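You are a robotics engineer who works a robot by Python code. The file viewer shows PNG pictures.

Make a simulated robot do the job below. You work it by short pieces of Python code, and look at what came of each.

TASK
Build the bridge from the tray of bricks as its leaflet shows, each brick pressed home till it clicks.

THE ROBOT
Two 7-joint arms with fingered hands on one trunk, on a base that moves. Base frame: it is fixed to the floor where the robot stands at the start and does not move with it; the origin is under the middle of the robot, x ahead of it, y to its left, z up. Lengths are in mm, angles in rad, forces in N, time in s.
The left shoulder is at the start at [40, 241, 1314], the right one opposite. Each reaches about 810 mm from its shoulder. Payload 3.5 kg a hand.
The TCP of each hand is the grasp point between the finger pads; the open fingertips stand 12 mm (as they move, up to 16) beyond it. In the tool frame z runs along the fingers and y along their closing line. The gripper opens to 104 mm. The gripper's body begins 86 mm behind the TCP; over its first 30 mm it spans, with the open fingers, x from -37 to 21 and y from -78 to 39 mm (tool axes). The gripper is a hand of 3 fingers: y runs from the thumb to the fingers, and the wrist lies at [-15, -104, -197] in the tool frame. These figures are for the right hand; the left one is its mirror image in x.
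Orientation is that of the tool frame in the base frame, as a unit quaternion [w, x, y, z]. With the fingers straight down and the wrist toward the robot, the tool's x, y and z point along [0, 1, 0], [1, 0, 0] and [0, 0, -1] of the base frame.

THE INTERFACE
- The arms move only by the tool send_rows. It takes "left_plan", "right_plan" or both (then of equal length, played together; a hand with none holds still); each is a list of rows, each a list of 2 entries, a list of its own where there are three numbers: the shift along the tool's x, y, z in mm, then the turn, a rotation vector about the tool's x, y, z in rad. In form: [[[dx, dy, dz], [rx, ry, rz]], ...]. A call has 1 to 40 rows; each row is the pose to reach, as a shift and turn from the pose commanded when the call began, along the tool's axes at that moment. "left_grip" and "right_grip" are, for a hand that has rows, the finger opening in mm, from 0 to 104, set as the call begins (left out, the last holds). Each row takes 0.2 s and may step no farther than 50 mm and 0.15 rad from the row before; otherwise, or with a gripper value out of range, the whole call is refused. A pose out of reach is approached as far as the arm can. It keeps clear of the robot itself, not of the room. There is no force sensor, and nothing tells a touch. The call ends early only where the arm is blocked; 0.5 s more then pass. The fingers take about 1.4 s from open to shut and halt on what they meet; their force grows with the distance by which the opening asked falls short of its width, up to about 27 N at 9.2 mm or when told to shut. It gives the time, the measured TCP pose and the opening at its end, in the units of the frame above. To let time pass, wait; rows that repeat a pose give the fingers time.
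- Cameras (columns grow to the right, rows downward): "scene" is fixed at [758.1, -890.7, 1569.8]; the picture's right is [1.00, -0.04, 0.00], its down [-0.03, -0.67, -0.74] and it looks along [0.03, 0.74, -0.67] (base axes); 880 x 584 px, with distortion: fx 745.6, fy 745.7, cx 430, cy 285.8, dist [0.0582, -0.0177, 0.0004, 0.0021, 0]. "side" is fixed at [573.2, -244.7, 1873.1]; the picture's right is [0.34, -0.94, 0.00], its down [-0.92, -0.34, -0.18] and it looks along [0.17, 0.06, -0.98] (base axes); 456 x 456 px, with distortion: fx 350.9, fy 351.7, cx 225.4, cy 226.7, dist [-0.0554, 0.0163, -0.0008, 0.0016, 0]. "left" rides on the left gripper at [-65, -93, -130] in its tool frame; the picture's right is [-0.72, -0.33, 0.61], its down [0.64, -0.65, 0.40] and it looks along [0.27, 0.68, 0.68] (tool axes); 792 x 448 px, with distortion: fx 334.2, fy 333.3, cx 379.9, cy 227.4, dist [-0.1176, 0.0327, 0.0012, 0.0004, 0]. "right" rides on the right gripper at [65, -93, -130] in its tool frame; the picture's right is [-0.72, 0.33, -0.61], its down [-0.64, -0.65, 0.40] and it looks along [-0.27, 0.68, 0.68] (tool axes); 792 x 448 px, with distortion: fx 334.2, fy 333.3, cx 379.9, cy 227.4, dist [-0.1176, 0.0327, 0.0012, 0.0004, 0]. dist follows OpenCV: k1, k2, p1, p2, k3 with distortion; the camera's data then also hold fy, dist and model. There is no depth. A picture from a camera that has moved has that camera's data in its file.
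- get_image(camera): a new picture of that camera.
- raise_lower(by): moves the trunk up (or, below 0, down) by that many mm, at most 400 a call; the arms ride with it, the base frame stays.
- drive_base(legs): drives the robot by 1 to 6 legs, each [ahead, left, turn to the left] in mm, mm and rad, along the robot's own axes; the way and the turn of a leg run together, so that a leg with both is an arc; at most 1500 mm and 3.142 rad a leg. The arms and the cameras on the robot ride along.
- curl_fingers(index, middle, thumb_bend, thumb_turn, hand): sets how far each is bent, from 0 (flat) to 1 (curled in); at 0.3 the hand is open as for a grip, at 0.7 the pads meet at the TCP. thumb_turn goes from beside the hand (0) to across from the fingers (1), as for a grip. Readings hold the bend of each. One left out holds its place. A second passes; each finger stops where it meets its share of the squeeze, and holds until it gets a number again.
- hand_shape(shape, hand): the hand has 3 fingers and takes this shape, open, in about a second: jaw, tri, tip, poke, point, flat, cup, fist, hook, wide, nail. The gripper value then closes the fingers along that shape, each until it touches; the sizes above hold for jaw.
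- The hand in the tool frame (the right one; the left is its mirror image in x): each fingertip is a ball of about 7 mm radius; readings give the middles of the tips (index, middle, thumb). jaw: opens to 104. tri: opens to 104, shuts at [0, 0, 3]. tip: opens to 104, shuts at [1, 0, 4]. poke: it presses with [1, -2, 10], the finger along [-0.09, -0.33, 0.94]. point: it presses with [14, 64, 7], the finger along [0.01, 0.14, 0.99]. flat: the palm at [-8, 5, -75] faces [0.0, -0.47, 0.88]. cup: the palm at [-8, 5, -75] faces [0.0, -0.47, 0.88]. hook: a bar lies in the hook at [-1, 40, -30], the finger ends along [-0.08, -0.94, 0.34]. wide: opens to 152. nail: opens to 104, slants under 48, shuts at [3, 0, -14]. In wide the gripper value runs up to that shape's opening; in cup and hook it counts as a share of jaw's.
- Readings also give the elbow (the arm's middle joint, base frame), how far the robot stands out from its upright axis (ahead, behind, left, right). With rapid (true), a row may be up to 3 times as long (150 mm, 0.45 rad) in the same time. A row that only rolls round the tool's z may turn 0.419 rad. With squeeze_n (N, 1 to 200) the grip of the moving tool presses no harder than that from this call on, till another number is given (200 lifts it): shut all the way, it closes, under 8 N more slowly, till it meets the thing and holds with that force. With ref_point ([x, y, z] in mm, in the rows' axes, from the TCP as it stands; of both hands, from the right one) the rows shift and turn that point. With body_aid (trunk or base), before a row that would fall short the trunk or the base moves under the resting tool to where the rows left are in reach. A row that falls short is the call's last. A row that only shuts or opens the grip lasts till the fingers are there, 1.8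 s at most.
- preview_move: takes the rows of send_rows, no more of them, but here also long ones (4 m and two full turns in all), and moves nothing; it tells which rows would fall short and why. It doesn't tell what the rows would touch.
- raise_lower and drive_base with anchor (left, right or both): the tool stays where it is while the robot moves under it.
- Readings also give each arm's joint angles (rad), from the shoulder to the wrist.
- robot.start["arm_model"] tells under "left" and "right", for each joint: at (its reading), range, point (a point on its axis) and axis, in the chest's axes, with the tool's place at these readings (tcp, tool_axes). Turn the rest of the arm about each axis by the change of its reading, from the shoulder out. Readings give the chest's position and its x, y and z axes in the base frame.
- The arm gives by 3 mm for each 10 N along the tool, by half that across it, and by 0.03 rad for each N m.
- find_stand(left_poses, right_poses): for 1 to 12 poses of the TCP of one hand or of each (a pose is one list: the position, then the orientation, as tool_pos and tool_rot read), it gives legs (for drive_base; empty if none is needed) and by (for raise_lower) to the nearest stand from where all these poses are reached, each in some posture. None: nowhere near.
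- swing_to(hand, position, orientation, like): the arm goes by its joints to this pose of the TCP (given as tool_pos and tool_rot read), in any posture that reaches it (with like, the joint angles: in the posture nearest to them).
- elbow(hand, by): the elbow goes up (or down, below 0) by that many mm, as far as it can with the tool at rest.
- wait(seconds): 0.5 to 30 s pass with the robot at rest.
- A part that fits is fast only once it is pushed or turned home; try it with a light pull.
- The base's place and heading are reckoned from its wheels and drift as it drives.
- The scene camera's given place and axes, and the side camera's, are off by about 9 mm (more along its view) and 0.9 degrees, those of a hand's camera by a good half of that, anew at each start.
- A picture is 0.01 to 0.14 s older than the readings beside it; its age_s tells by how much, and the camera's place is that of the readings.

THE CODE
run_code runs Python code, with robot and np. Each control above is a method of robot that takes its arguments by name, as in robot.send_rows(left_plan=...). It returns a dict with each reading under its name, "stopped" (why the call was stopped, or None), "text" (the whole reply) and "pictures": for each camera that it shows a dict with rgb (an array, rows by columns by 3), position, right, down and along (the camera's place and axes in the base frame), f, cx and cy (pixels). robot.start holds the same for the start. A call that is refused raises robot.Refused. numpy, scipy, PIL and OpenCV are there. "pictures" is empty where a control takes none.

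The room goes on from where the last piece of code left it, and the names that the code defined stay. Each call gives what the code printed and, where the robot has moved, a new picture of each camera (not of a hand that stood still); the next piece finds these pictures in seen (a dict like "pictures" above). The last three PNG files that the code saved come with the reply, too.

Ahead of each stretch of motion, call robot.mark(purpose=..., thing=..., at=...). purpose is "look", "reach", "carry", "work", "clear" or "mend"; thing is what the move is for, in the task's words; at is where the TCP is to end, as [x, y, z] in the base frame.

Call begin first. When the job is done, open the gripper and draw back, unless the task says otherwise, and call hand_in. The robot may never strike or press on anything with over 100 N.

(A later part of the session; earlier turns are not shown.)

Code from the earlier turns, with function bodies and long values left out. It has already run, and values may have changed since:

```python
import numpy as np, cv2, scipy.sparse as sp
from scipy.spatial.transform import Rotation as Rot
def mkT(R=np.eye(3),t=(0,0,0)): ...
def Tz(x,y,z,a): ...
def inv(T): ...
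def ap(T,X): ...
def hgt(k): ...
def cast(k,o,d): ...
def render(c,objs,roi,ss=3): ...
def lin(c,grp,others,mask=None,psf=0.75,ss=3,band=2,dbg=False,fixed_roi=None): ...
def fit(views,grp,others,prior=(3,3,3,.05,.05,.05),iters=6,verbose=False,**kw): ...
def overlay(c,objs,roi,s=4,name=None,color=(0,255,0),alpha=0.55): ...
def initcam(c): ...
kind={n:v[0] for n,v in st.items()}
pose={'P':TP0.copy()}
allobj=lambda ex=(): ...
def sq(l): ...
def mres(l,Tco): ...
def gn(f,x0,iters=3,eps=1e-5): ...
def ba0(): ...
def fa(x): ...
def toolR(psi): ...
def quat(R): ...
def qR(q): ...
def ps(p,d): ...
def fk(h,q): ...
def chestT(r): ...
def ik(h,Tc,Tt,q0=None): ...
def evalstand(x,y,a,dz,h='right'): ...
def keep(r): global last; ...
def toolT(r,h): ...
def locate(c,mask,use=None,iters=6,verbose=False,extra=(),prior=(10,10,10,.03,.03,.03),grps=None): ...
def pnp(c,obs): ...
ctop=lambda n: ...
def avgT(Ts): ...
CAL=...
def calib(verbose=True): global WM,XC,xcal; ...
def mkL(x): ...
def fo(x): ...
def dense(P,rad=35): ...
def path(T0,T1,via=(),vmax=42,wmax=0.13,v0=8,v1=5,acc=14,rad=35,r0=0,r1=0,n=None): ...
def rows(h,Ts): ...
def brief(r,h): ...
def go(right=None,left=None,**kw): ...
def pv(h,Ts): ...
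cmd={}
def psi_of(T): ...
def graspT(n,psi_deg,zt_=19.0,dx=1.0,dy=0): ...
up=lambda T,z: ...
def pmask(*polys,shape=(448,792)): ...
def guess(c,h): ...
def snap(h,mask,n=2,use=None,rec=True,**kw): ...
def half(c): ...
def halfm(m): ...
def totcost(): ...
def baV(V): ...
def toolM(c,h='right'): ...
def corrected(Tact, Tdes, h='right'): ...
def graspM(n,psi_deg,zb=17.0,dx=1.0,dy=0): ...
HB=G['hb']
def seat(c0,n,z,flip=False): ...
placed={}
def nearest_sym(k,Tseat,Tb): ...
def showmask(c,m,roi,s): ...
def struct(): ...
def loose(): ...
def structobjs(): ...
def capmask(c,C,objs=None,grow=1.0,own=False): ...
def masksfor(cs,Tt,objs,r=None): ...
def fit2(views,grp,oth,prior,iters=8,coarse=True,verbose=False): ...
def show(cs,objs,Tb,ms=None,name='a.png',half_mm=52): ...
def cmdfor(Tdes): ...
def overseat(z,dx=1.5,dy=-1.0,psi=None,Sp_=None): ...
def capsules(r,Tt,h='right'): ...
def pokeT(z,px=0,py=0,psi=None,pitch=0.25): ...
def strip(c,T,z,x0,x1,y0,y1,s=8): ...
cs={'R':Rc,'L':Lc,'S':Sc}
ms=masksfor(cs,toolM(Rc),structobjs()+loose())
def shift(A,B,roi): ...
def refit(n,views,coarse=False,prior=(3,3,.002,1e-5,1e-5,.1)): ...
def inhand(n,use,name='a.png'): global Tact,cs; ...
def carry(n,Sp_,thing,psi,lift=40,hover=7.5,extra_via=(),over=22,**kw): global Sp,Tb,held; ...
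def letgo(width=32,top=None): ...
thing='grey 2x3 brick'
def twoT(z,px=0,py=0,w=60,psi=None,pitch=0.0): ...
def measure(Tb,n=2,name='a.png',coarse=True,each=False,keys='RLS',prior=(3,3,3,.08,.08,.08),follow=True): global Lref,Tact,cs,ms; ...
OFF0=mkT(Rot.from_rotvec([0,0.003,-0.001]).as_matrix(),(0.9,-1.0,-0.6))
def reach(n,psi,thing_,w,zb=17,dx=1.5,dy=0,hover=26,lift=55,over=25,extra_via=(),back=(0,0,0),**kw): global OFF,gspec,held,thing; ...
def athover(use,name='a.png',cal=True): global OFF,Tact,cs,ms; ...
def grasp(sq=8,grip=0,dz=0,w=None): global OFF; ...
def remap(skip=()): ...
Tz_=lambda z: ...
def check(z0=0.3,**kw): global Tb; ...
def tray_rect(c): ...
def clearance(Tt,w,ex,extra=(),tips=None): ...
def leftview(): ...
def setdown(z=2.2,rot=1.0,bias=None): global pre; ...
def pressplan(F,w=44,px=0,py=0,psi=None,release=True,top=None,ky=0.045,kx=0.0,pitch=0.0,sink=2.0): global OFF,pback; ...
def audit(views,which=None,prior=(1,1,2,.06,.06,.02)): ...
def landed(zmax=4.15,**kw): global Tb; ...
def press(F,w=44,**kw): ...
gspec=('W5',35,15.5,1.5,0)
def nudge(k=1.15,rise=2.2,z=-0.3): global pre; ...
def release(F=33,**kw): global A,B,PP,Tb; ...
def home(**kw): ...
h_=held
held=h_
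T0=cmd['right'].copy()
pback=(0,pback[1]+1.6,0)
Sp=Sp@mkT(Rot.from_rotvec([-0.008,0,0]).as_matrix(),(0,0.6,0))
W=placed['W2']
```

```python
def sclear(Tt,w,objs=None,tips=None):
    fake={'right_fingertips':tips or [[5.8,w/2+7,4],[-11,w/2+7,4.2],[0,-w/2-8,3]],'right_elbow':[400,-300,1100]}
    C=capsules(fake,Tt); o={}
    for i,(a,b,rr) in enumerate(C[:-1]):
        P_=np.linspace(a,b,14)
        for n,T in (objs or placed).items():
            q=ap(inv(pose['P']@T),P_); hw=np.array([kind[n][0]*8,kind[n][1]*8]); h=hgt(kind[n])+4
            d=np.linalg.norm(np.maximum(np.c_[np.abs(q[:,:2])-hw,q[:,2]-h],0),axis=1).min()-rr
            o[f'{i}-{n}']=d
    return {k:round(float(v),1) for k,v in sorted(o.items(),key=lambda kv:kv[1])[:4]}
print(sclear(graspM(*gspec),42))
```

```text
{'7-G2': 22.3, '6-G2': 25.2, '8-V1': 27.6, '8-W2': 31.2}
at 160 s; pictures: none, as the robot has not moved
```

```python
r=grasp(sq=200,grip=24)
Tb,Tin=inhand('R2',['P','Y1','Y2','K1'])
```

```text
right t 161.4 stop None pos [736.7, -121.1, 761.0] read-cmd(tool) [ 0.2 -0.2  0.1] [ 0.003 -0.002  0.002] grip 43.1 tips [[6.8, 27.6, 4.1], [-10.8, 28.7, 3.9], [-0.3, -28.9, 4.0]] q [0.695, 0.611, -1.054, 1.834, 0.136, -1.691, 1.686]
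right t 162.9 stop None pos [736.6, -121.2, 761.1] read-cmd(tool) [ 0.  -0.2 -0. ] [ 0.003 -0.002  0.002] grip 27.2 tips [[4.8, 19.1, 4.5], [-11.2, 18.7, 3.5], [-0.4, -21.7, 2.7]] q [0.695, 0.613, -1.052, 1.836, 0.136, -1.691, 1.686]
actual-cmd [ 0.246 -0.75  -0.433  0.003  0.001  0.003] brick moved [-0.651  0.341  0.659 -0.003  0.017 -0.003]
brick in tool [-1.47 -0.59 14.7 ] up [ 0.015 -0.006 -1.   ] yaw -0.0 [0.56, 0.25]
at 163 s; pictures: scene, right, side, a.png
```

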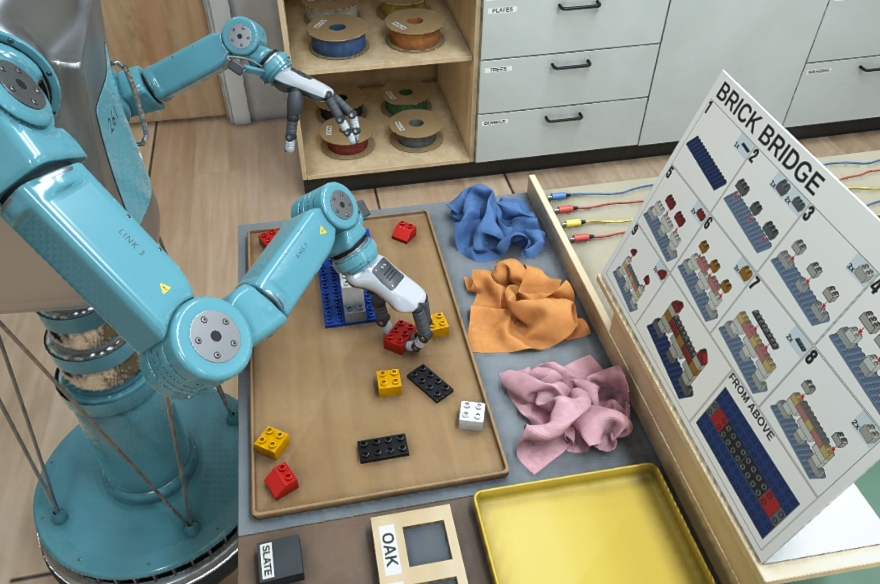

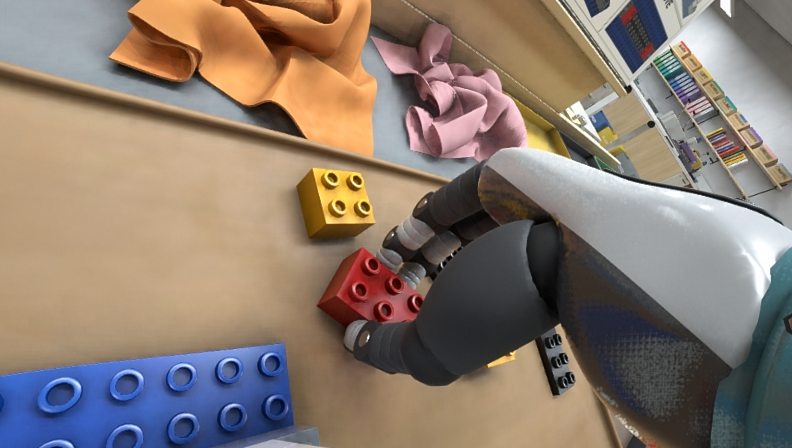

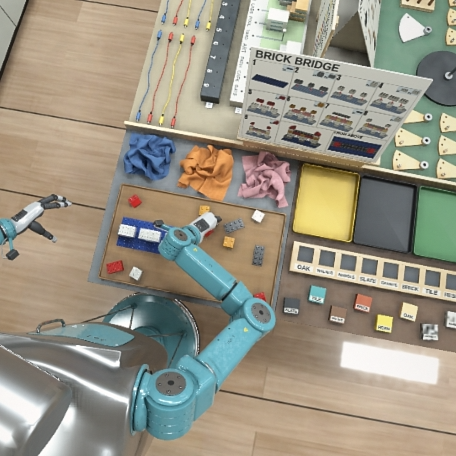

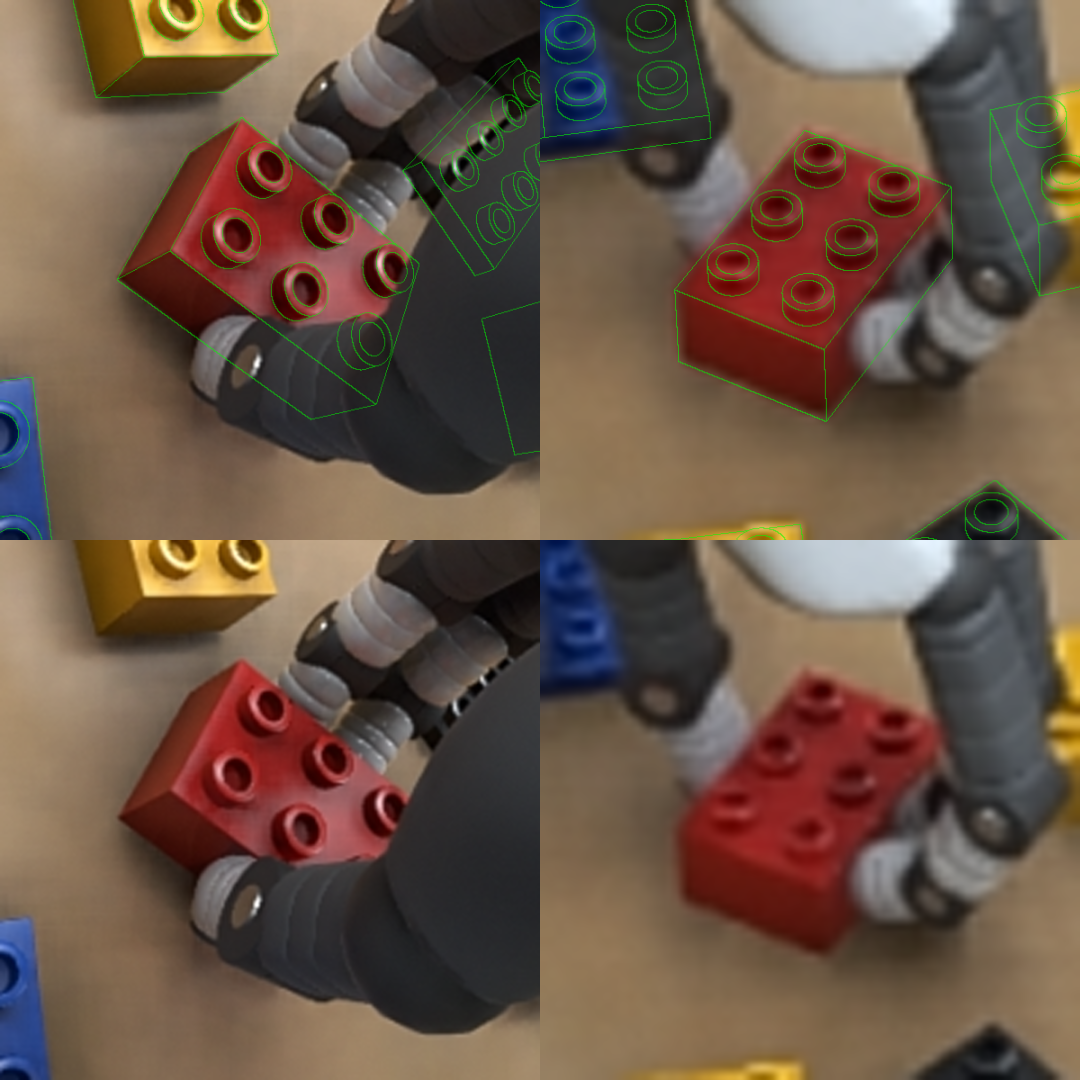

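```python
OFF=mkT(OFF0[:3,:3],(0.6,-1.7,-0.3))
r=carry('R2',seat(3,3,3*HB)@Tz(0,-0.38,0,0.012),thing,8,lift=102,hover=8,over=28,v1=3)
Tb=measure(Tb)
```

```text
psi 10.2 rows 10
right t 165.5 stop None pos [654.7, -10.8, 831.4] read-cmd(tool) [ 1.  -2.3  1.2] [-0.001  0.003  0.005] grip 26.8 tips [[6.2, 18.6, 3.9], [-11.2, 18.7, 3.5], [-0.4, -22.9, 3.7]] q [0.812, 0.581, -1.215, 2.187, 0.211, -1.663, 1.337]
plate moved [-0.21 -0.05] -0.0018 cost 0.43
actual-cmd (tool) [ 0.9  -1.69  0.07] [-0.0052  0.0027  0.0072]
brick vs seat [1.31 0.58 7.37] [ 0.004 -0.017  0.006] sd [0.07 0.08 0.05] cost [0.57, 0.59, 0.4]
brick in tool [-0.68 -1.27 14.97] up [-0.003  0.003 -1.   ] yaw -0.013
at 165 s; pictures: scene, right, side, a.png
```

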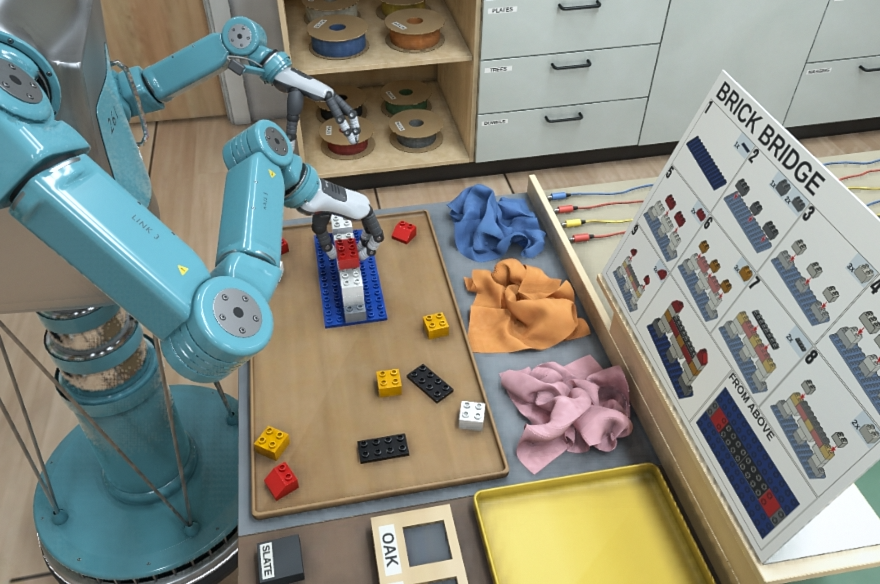

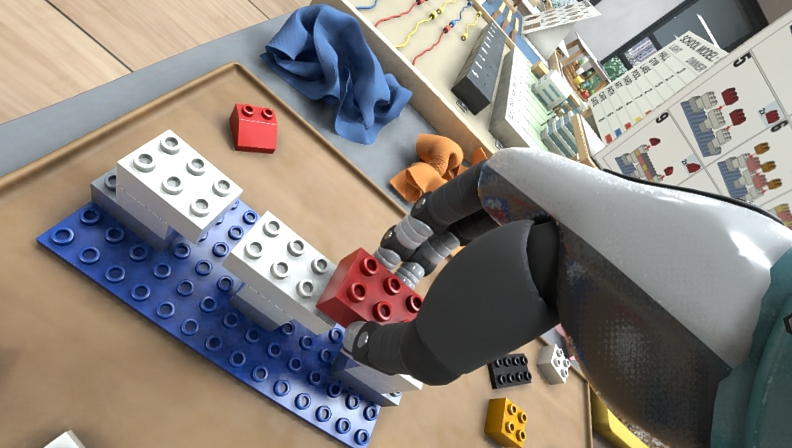

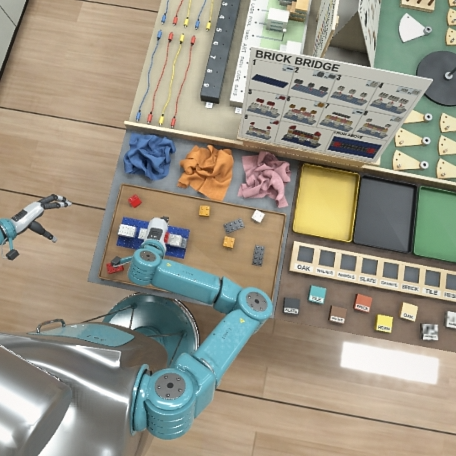

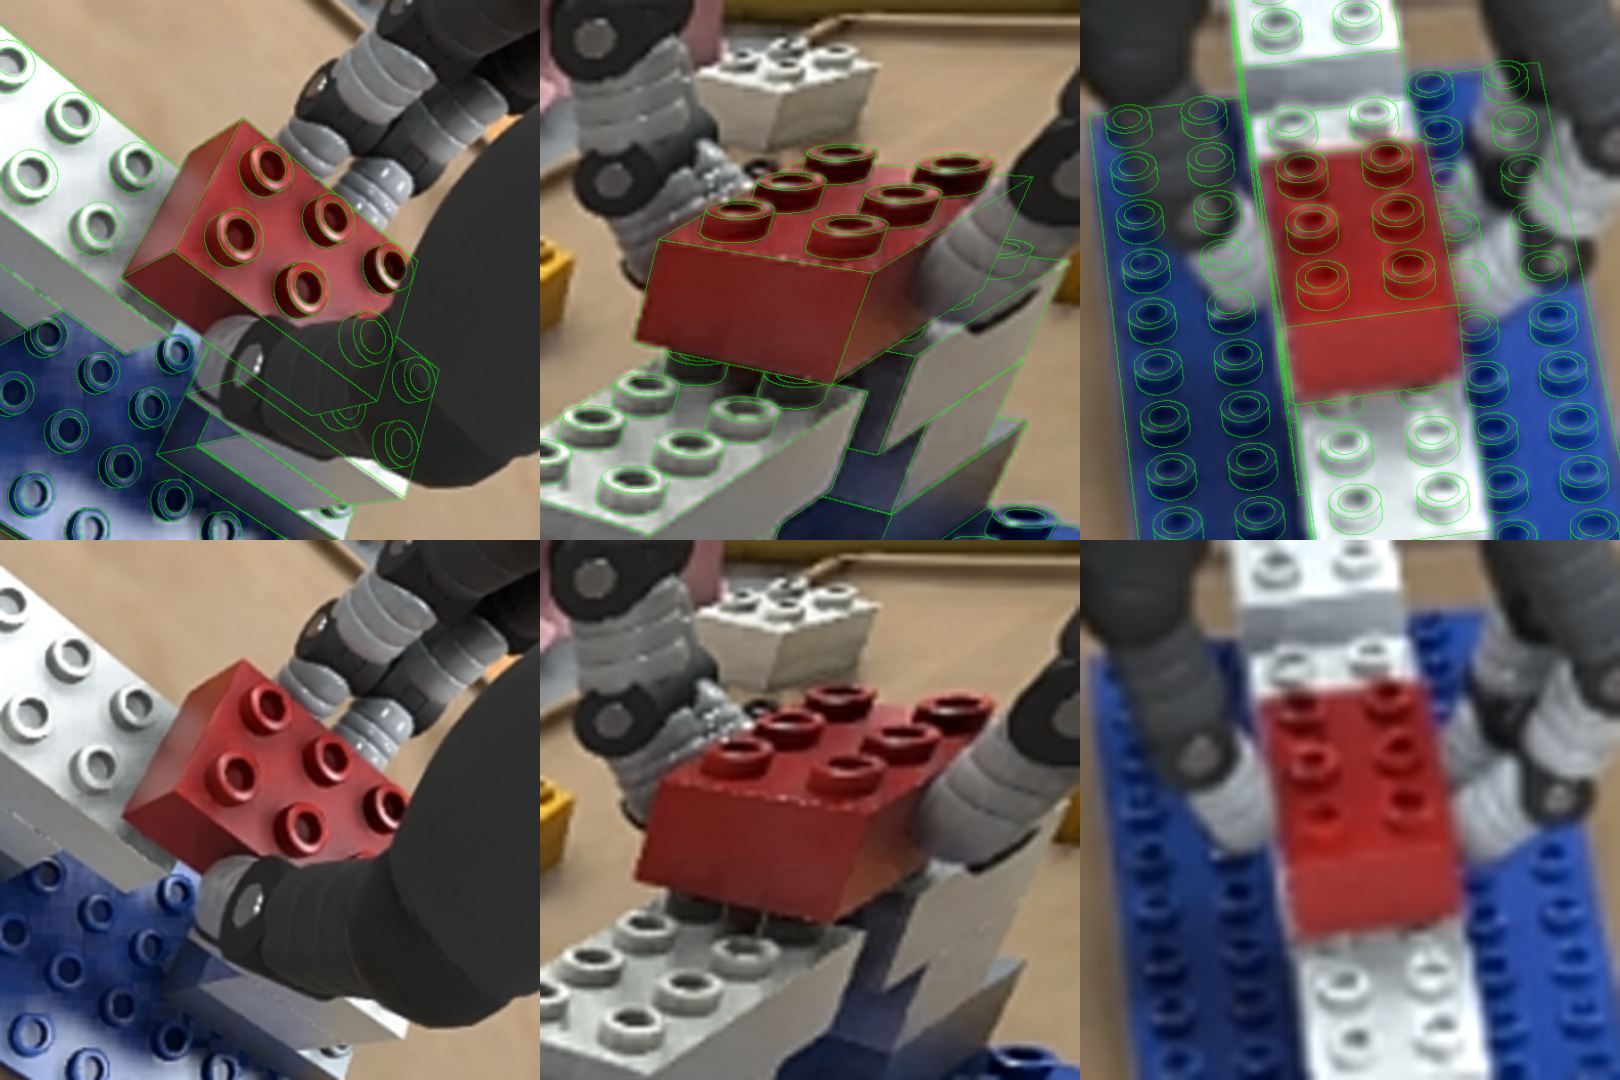

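```python
r=setdown(z=0.3,bias=(-0.2,0.25,0)); ok=landed(); print(ok)
```

```text
bias [-0.2   0.25  0.  ]
right t 166.3 stop None pos [656.2, -11.8, 827.3] read-cmd(tool) [ 0.7 -1.3 -1.8] [0.004 0.004 0.   ] grip 26.8 tips [[6.2, 18.6, 3.9], [-11.2, 18.7, 3.5], [0.4, -23.3, 2.4]] q [0.81, 0.574, -1.222, 2.171, 0.204, -1.665, 1.33]
plate moved [0.01 0.01] -0.0001 cost 0.41
actual-cmd (tool) [ 0.41 -1.6  -2.52] [0.0003 0.004  0.0025]
brick vs seat [-0.34  0.13  3.12] [ 0.008  0.005 -0.001] sd [0.07 0.07 0.05] cost [0.55, 0.62, 0.43]
brick in tool [-0.73 -1.17 14.73] up [ 0.003  0.006 -1.   ] yaw -0.007
drift [-0.493  0.093 -2.595  0.005  0.001 -0.005]
True
at 167 s; pictures: scene, right, side, a.png
```

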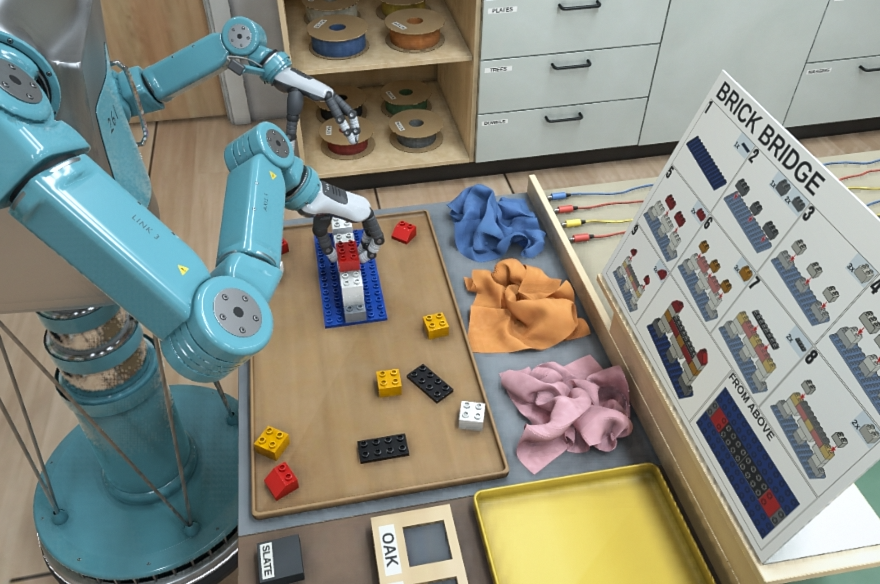

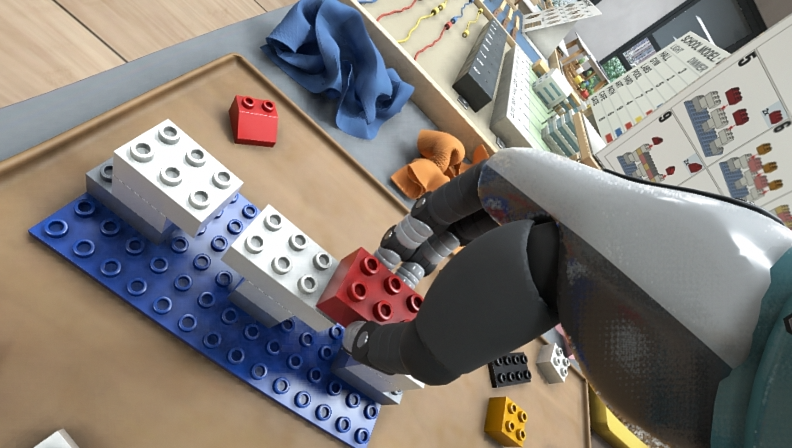

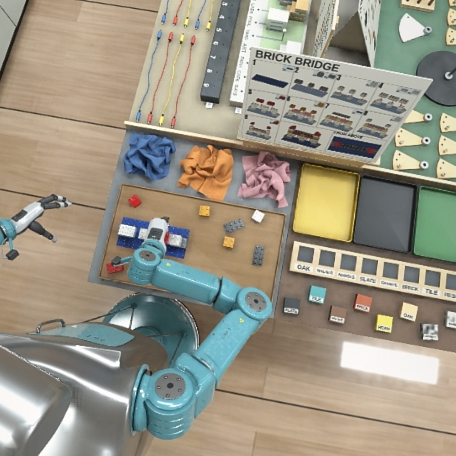

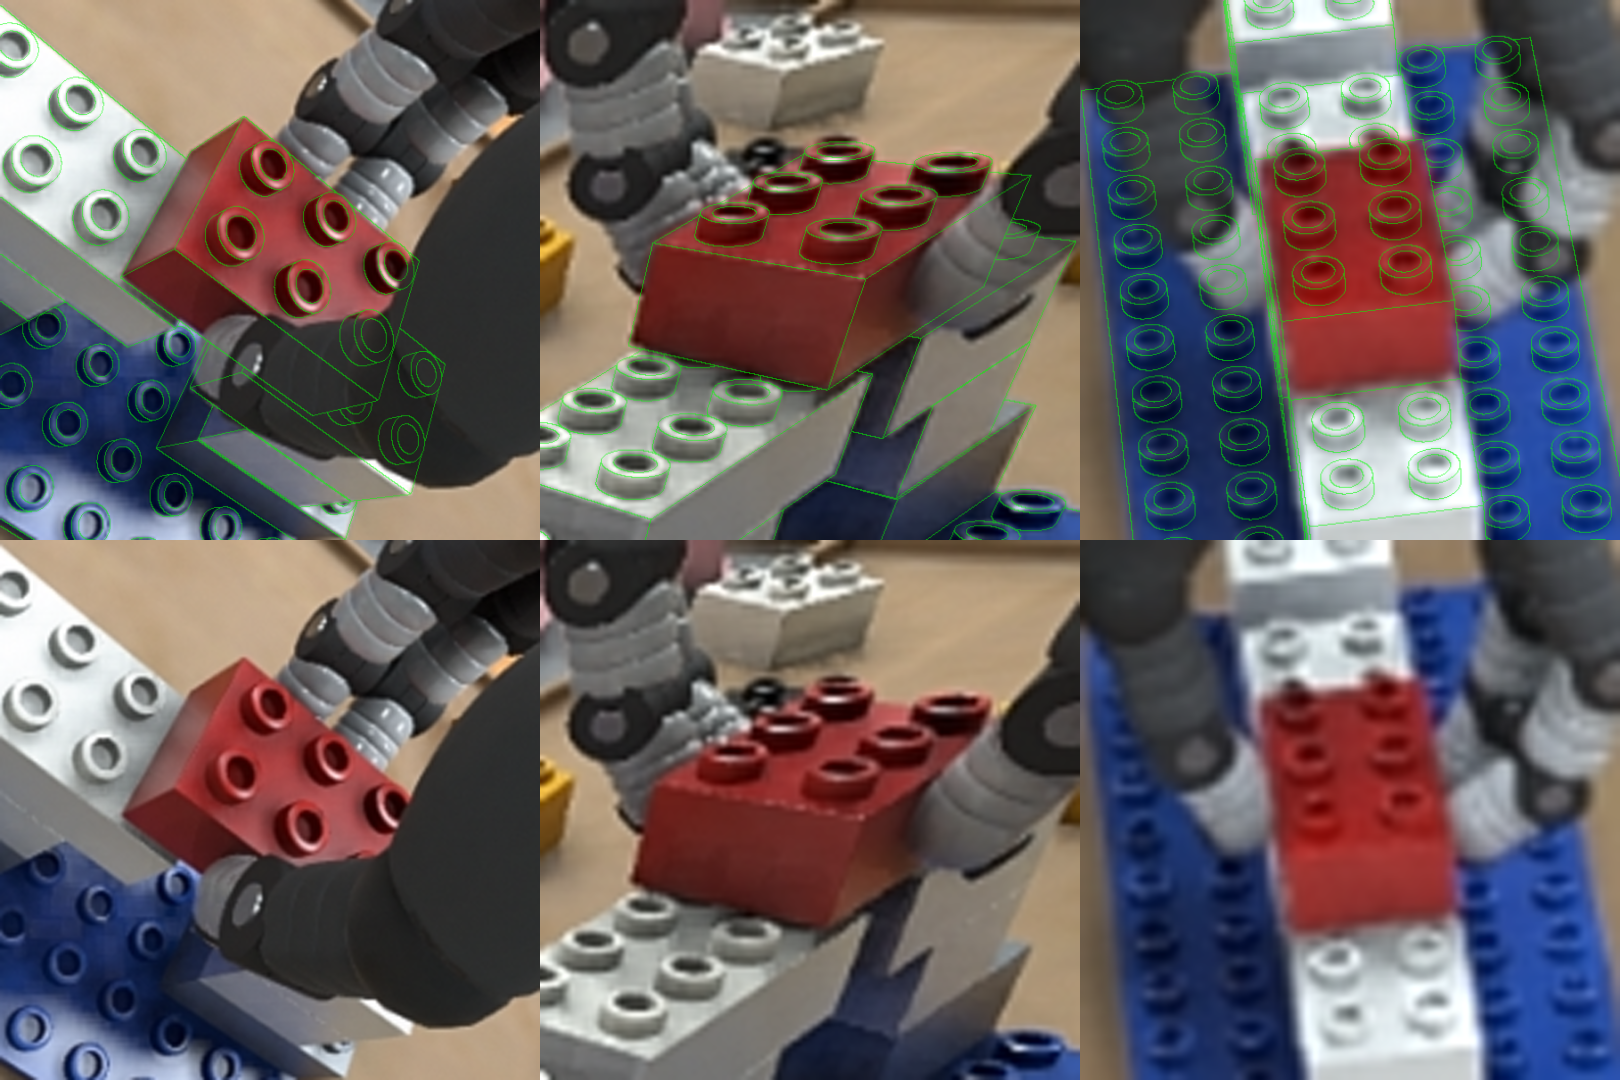

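```python
ok=release(30,px=-0.3,py=-1.2,sink=4.8); print(ok)
if ok: home()
```

```text
right t 168.4 stop None pos [627.5, -15.8, 848.6] read-cmd(tool) [-0.1 -1.2  0.9] [-0.002 -0.002  0.005] grip 42.5 tips [[6.8, 29.1, 3.7], [-10.9, 28.7, 4.5], [0.0, -30.4, 3.2]] q [0.794, 0.567, -1.225, 2.3, 0.182, -1.794, 1.353]
plate moved [-0.03  0.19] 0.0007 cost 0.41
actual-cmd (tool) [-0.37 -1.18  0.61] [-0.003  -0.0017  0.0063]
brick vs seat [0.01 0.31 2.97] [ 0.011 -0.005 -0.001] sd [0.08 0.07 0.07] cost [0.83, 0.77, 0.46]
brick in tool [-1.21 27.03 35.91] up [-0.009  0.014 -1.   ] yaw -0.007
True
right t 169.7 stop None pos [626.9, -13.8, 840.0] read-cmd(tool) [  1.9   0.1 -10.8] [-0.031  0.007  0.004] grip 43.6 tips [[4.4, 26.0, 2.7], [-10.6, 27.3, 2.6], [0.0, -30.4, 3.2]] q [0.768, 0.572, -1.248, 2.286, 0.119, -1.754, 1.365]
plate moved [-0.11 -0.16] -0.0003 cost 0.4
actual-cmd (tool) [  1.36   0.05 -10.36] [-0.0322  0.0075  0.0089]
brick vs seat [-0.19  0.05 -0.  ] [-0.006  0.008 -0.008] sd [0.07 0.06 0.06] cost [0.62, 0.58, 0.42]
brick in tool [-3.48 26.87 30.32] up [ 0.013  0.026 -1.   ] yaw -0.002
balls in plate axes [[7.5, 1.7, 27.7], [-7.5, 0.2, 27.6]]
at 170 s; pictures: scene, right, side, a.png
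```

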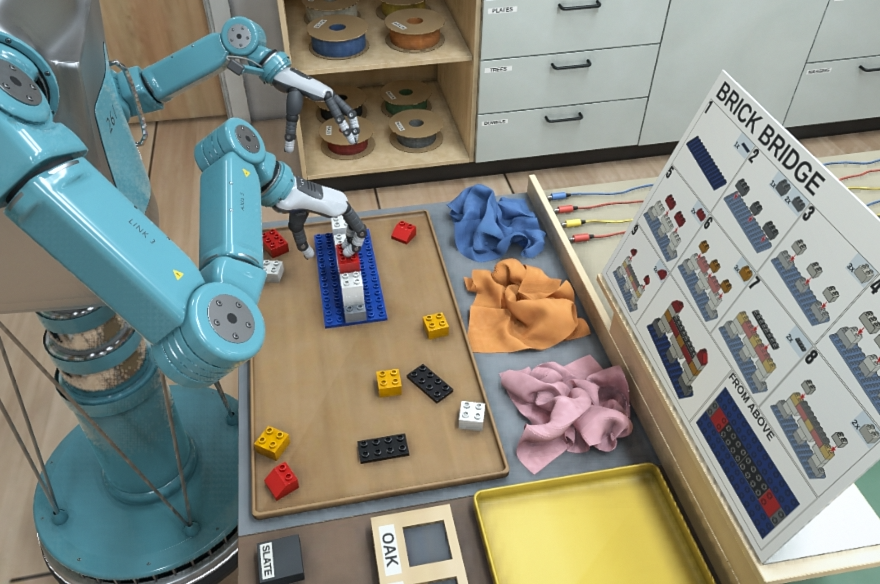

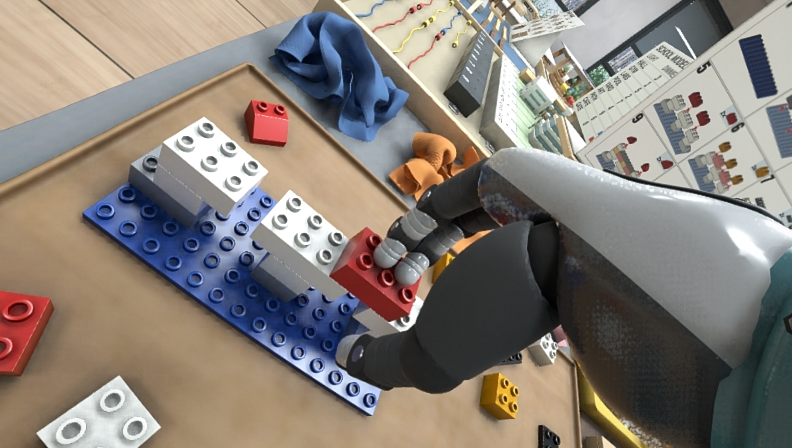

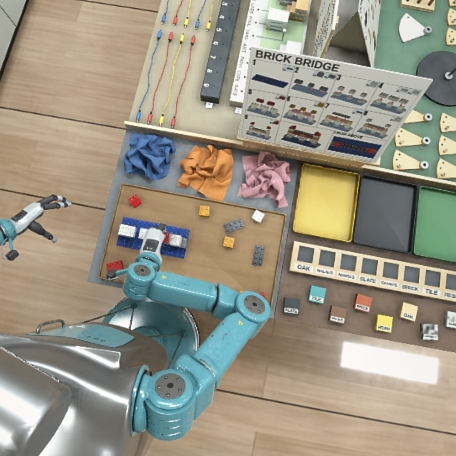

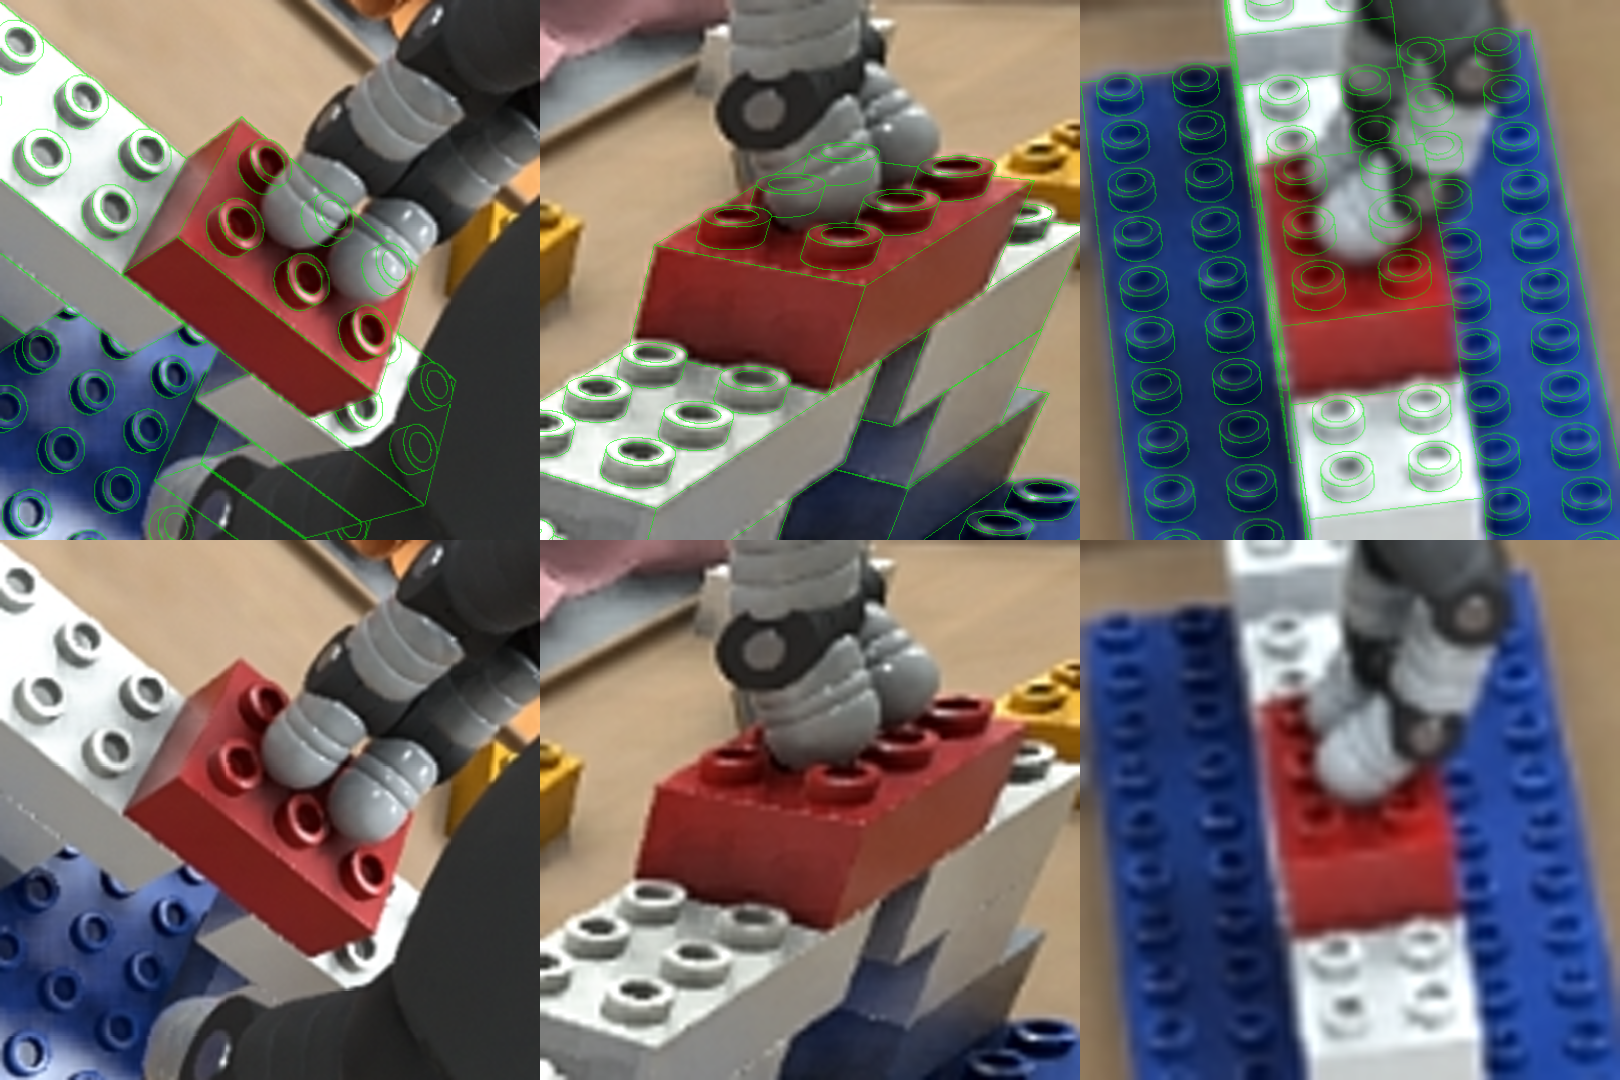

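```python
def audit2(which):
    global held
    h_=held
    if h_: placed[h_]=Sp.copy()
    held=None
    try: audit([(cs[k],ms[k]) for k in cs],which)
    finally:
        held=h_
        if h_: placed.pop(h_)
audit2(['V1','V4','V2','R2'])
print(clearance(graspM('R1',34,15.8,1.3,1.5),41,['R1','P']))
r=reach('R1',34,'red 2x3 brick',41,zb=15.8,dx=1.3,dy=1.5,back=np.array(pback)*1.5,lift=45,over=62)
athover(['P','R1','W1','S1'])
print(clearance(graspM(*gspec),41,['R1','P']),sclear(graspM(*gspec),41))
```

```text
V1 xyz [-0.19  0.09  0.02] rot [-0.016  0.016  0.002] sd [0.08  0.005 0.005] [0.3, 0.41, 0.48]
  V4 xyz [ 0.02 -0.2  -0.06] rot [-0.003 -0.001  0.002] sd [0.04  0.002 0.002] [0.72, 0.76, 0.29]
  V2 xyz [-0.01 -0.05  0.05] rot [-0.004  0.001 -0.   ] sd [0.02  0.001 0.001] [0.37, 0.51, 0.33]
  R2 xyz [-0.2   0.03 -0.01] rot [-0.006  0.008 -0.007] sd [0.061 0.003 0.002] [0.62, 0.58, 0.42]
{'t-rim': 3.7}
9 right hand would fall short: row 5, 6, 7, 8, 9 (row 5: the arm would meet the robot's body; short by 8.0 mm and 0.017 rad; the last pose is in reach with the trunk moved by 50.0 mm; with body_aid the robot looks for a place from which the rows are in reach)
right hand would fall short: row 5, 6, 7, 8, 9 (row 5: the arm would meet the robot's body; short by 8.0 mm and 0.017 rad; the last pose is in reach with the trunk moved by 50.0 mm; with body_aid the robot looks for a place from which the rows are in reach)
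right fingertips at the last pose, as now bent (base frame): [[537.0, 125.0, 784.0], [546.0, 112.0, 784.0], [492.0, 88.0, 784.0]]
plate moved [ 0.01 -0.03] -0.0004 0.42
{}
{'R1': ([0.1, 0.1], np.float64(0.0), [0.49, 0.27]), 'W1': ([0.0, -0.0], np.float64(-0.0), [0.72, 0.48]), 'S1': ([0.1, -0.0], np.float64(-0.0), [0.45, 0.26])}
actual-cmd [  1.108   0.235 -10.688  -0.029   0.011   0.007]
{'t-rim': 4.0} {'5-W4': 47.9, '5-V2': 47.9, '4-W4': 48.9, '4-V2': 48.9}
at 170 s; pictures: scene, side, a.png
```

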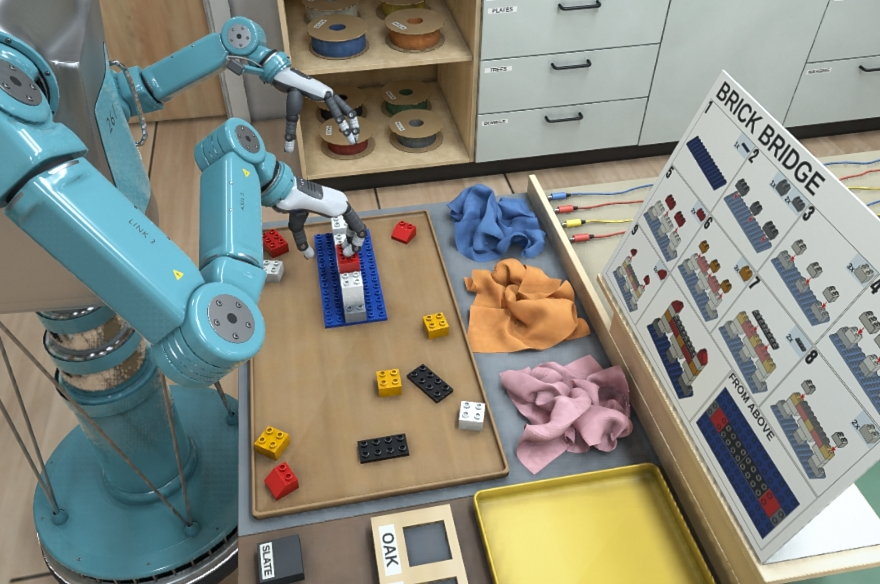

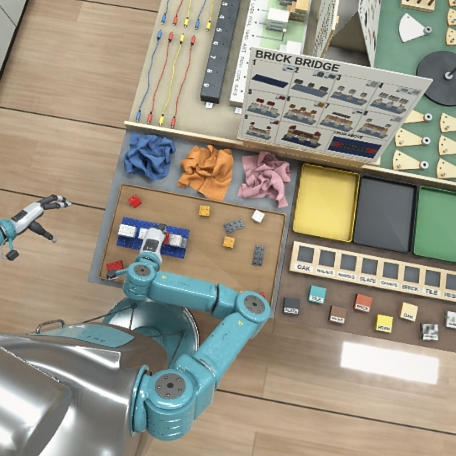

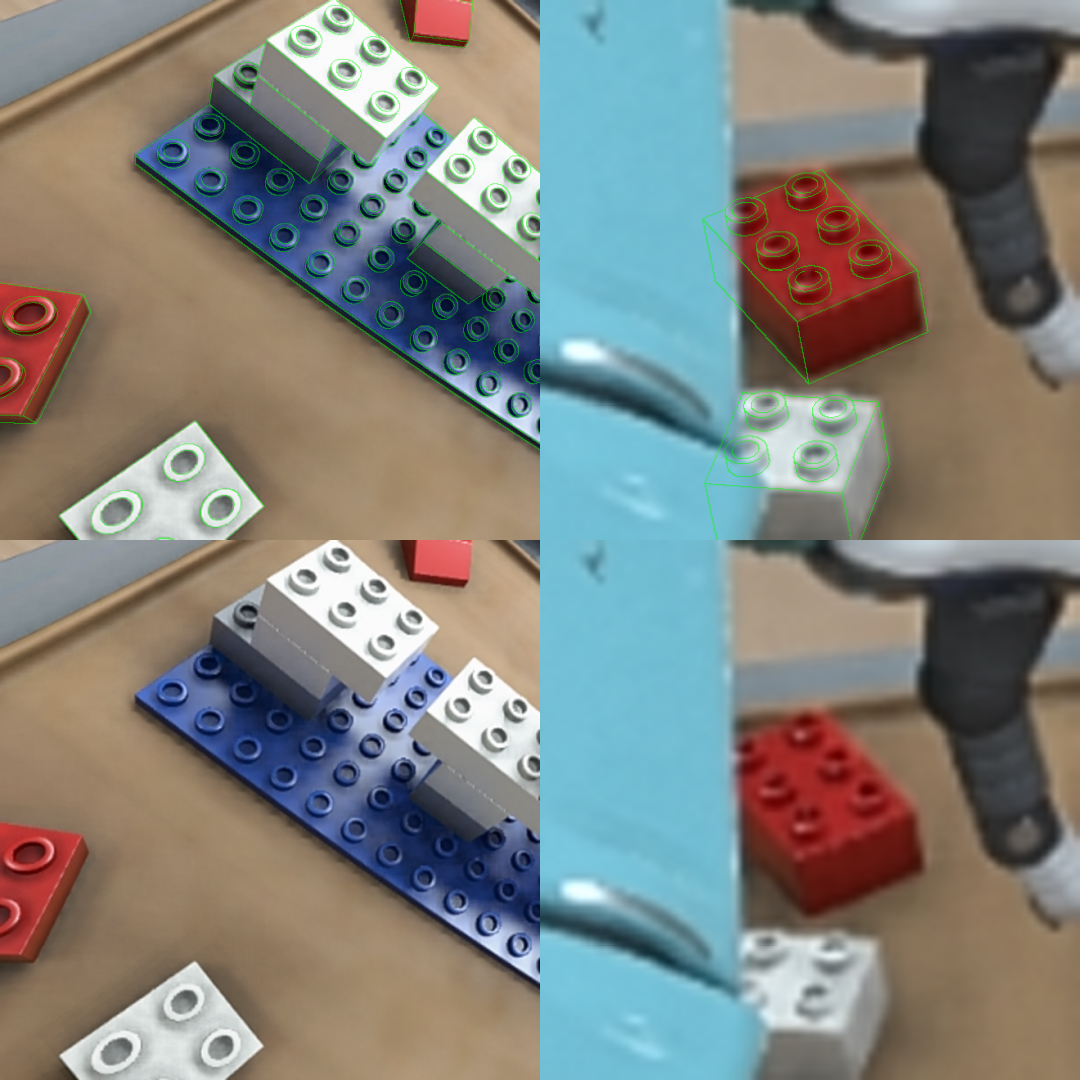

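```python
CAL.pop()
print(chestT(last).round(3)); print(chestT(robot.start).round(3)); print(last['robot x, y, heading'],last['trunk travel left (down, up)'])
def pq(T):
    q=Rot.from_matrix(T[:3,:3]).as_quat(); return [T[:3,3].round(1).tolist(),[float(q[3]),float(q[0]),float(q[1]),float(q[2])]]
G={'R1':34,'W1':-8,'Y1':15,'Y2':97,'Y3':-28,'K1':41,'K2':99,'W3':79,'S2':125,'S1':-32}
PS={n:WM@graspM(n,p,15.5,1.3,0) for n,p in G.items()}
PS['W1b']=WM@graspM('W1',82,15.5,1.3,0); PS['Y3b']=WM@graspM('Y3',62,15.5,1.3,0)
for n in ('R1','W1','W1b','Y3','Y3b','S2'): PS[n+'up']=up(PS[n],95)
for nm,S in (('top1',seat(1,2,5*HB)),('top11',seat(11,2,5*HB))):
    for z,dy in ((50,0),(48,-29)): PS[f'{nm}_{dy}']=WM@mkT(toolR(np.radians(8)),(pose['P']@S)[:3,3]+[0,0,z])@mkT(t=(0,dy,0))
def fs(names):
    try:
        r=robot.find_stand(right_poses=[pq(PS[n]) for n in names]); return r['text']
    except Exception as e: return 'ERR '+str(e)
for n in PS: print(n,fs([n])[:200])
```

```text
[[   0.965   -0.226    0.135  267.8  ]
 [   0.223    0.974    0.031    7.6  ]
 [  -0.138   -0.       0.99  1189.7  ]
 [   0.       0.       0.       1.   ]]
[[   0.998    0.       0.057   19.   ]
 [   0.       1.       0.       0.1  ]
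 [  -0.057    0.       0.998 1315.5  ]
 [   0.       0.       0.       1.   ]]
[220.8, 0.1, 0.227] [-285.0, 470.0]
R1 ERR a pose must be a list of 7 entries
W1 ERR a pose must be a list of 7 entries
Y1 ERR a pose must be a list of 7 entries
Y2 ERR a pose must be a list of 7 entries
Y3 ERR a pose must be a list of 7 entries
K1 ERR a pose must be a list of 7 entries
K2 ERR a pose must be a list of 7 entries
W3 ERR a pose must be a list of 7 entries
S2 ERR a pose must be a list of 7 entries
S1 ERR a pose must be a list of 7 entries
W1b ERR a pose must be a list of 7 entries
Y3b ERR a pose must be a list of 7 entries
R1up ERR a pose must be a list of 7 entries
W1up ERR a pose must be a list of 7 entries
W1bup ERR a pose must be a list of 7 entries
Y3up ERR a pose must be a list of 7 entries
Y3bup ERR a pose must be a list of 7 entries
S2up ERR a pose must be a list of 7 entries
top1_0 ERR a pose must be a list of 7 entries
top1_-29 ERR a pose must be a list of 7 entries
top11_0 ERR a pose must be a list of 7 entries
top11_-29 ERR a pose must be a list of 7 entries
at 170 s; pictures: none, as the robot has not moved
```

```python
def pq(T):
    q=Rot.from_matrix(T[:3,:3]).as_quat(); return T[:3,3].round(1).tolist()+[float(q[3]),float(q[0]),float(q[1]),float(q[2])]
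for n in PS: print(n,fs([n])[:160].replace('\n',' | '))
print(fs(['R1','R1up','W1','W1up','Y3','W3','S2','Y1','top1_0','top1_-29','top11_0','top11_-29']))
print(fs(['R1','R1up','W1','W1up','Y3','W3','S2','S1','top1_0','top1_-29','top11_0','top11_-29']))
C0=chestT(last)
for by in (0,40,60,80):
    Tc=C0.copy(); a=-0.081*by/125; Tc[:3,:3]=C0[:3,:3]@Rot.from_rotvec([0,a,0]).as_matrix(); Tc[:3,3]+=[-29*by/125*0.97,-7*by/125,by]
    o={}
    for n,T in PS.items():
        q,e,mg=ik('right',Tc,T,last['right_joint angles']); o[n]=(round(float(e),1),round(float(mg.min()),2),int(mg.argmin()))
    print(by,o)
```

```text
R1 legs: [] | by: 0.0
W1 legs: [] | by: 100.0
Y1 legs: [] | by: 0.0
Y2 legs: [] | by: -100.0
Y3 legs: [] | by: 0.0
K1 legs: [] | by: 0.0
K2 legs: [] | by: -100.0
W3 legs: [] | by: -200.0
S2 legs: [] | by: 0.0
S1 legs: [] | by: -200.0
W1b legs: [] | by: 0.0
Y3b legs: [] | by: 0.0
R1up legs: [] | by: 100.0
W1up legs: [] | by: 100.0
W1bup legs: [] | by: 0.0
Y3up legs: [] | by: 100.0
Y3bup legs: [] | by: 0.0
S2up legs: [] | by: 0.0
top1_0 legs: [] | by: 0.0
top1_-29 legs: [] | by: 0.0
top11_0 legs: [] | by: 0.0
top11_-29 legs: [] | by: 0.0
legs: [[-75.0, -150.0, 0.0], [0.0, 0.0, 0.262]]
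by: 0.0
legs: [[-75.0, -150.0, 0.0], [0.0, 0.0, 1.047]]
by: 100.0
0 {'R1': (0.0, 0.48, 3), 'W1': (0.0, 0.05, 5), 'Y1': (0.0, 0.81, 3), 'Y2': (0.0, 0.41, 4), 'Y3': (0.0, 0.12, 3), 'K1': (0.0, 0.86, 3), 'K2': (0.1, 0.38, 4), 'W3': (0.0, 0.5, 4), 'S2': (0.0, 0.06, 0), 'S1': (0.0, 0.11, 1), 'W1b': (0.0, 0.36, 3), 'Y3b': (0.0, 0.47, 3), 'R1up': (0.0, 0.2, 5), 'W1up': (0.0, 0.01, 5), 'W1bup': (0.0, 0.13, 3), 'Y3up': (41.3, 0.0, 3), 'Y3bup': (0.0, 0.25, 3), 'S2up': (0.0, 0.22, 1), 'top1_0': (0.0, 0.15, 3), 'top1_-29': (0.0, 0.06, 3), 'top11_0': (0.0, 0.09, 5), 'top11_-29': (0.0, 0.06, 5)}
40 {'R1': (0.0, 0.62, 3), 'W1': (0.0, 0.16, 5), 'Y1': (0.0, 0.86, 1), 'Y2': (0.0, 0.43, 4), 'Y3': (0.0, 0.28, 3), 'K1': (0.0, 1.02, 3), 'K2': (0.0, 0.25, 2), 'W3': (0.7, 0.12, 4), 'S2': (0.0, 0.84, 5), 'S1': (0.0, 0.1, 1), 'W1b': (0.0, 0.51, 3), 'Y3b': (0.0, 0.6, 3), 'R1up': (0.0, 0.33, 5), 'W1up': (0.0, 0.01, 5), 'W1bup': (0.0, 0.25, 3), 'Y3up': (7.6, 0.0, 3), 'Y3bup': (0.0, 0.35, 3), 'S2up': (0.0, 0.42, 0), 'top1_0': (0.0, 0.25, 3), 'top1_-29': (0.0, 0.16, 3), 'top11_0': (0.0, 0.26, 5), 'top11_-29': (0.0, 0.2, 5)}
60 {'R1': (0.0, 0.67, 1), 'W1': (0.0, 0.23, 5), 'Y1': (0.0, 0.99, 1), 'Y2': (0.0, 0.51, 4), 'Y3': (0.0, 0.36, 3), 'K1': (0.0, 1.11, 3), 'K2': (0.0, 0.52, 2), 'W3': (11.3, 0.1, 2), 'S2': (0.0, 0.88, 5), 'S1': (2.2, 0.0, 1), 'W1b': (0.0, 0.59, 3), 'Y3b': (0.0, 0.68, 3), 'R1up': (0.0, 0.41, 5), 'W1up': (0.0, 0.02, 5), 'W1bup': (0.0, 0.31, 3), 'Y3up': (0.0, 0.04, 3), 'Y3bup': (0.0, 0.4, 3), 'S2up': (0.0, 0.03, 0), 'top1_0': (0.0, 0.3, 3), 'top1_-29': (0.0, 0.21, 3), 'top11_0': (0.0, 0.32, 5), 'top11_-29': (0.0, 0.23, 5)}
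80 {'R1': (0.0, 0.66, 1), 'W1': (0.0, 0.3, 5), 'Y1': (0.0, 0.99, 1), 'Y2': (0.0, 0.41, 4), 'Y3': (0.0, 0.44, 3), 'K1': (0.0, 1.21, 3), 'K2': (0.0, 0.38, 2), 'W3': (22.5, 0.16, 3), 'S2': (0.0, 0.93, 5), 'S1': (13.0, 0.0, 1), 'W1b': (0.0, 0.68, 3), 'Y3b': (0.0, 0.76, 3), 'R1up': (0.0, 0.48, 5), 'W1up': (0.0, 0.03, 5), 'W1bup': (0.0, 0.38, 3), 'Y3up': (0.0, 0.11, 3), 'Y3bup': (0.0, 0.46, 3), 'S2up': (0.0, 0.07, 0), 'top1_0': (0.0, 0.36, 3), 'top1_-29': (0.0, 0.27, 3), 'top11_0': (0.0, 0.36, 5), 'top11_-29': (0.0, 0.27, 5)}
at 170 s; pictures: scene, side
```

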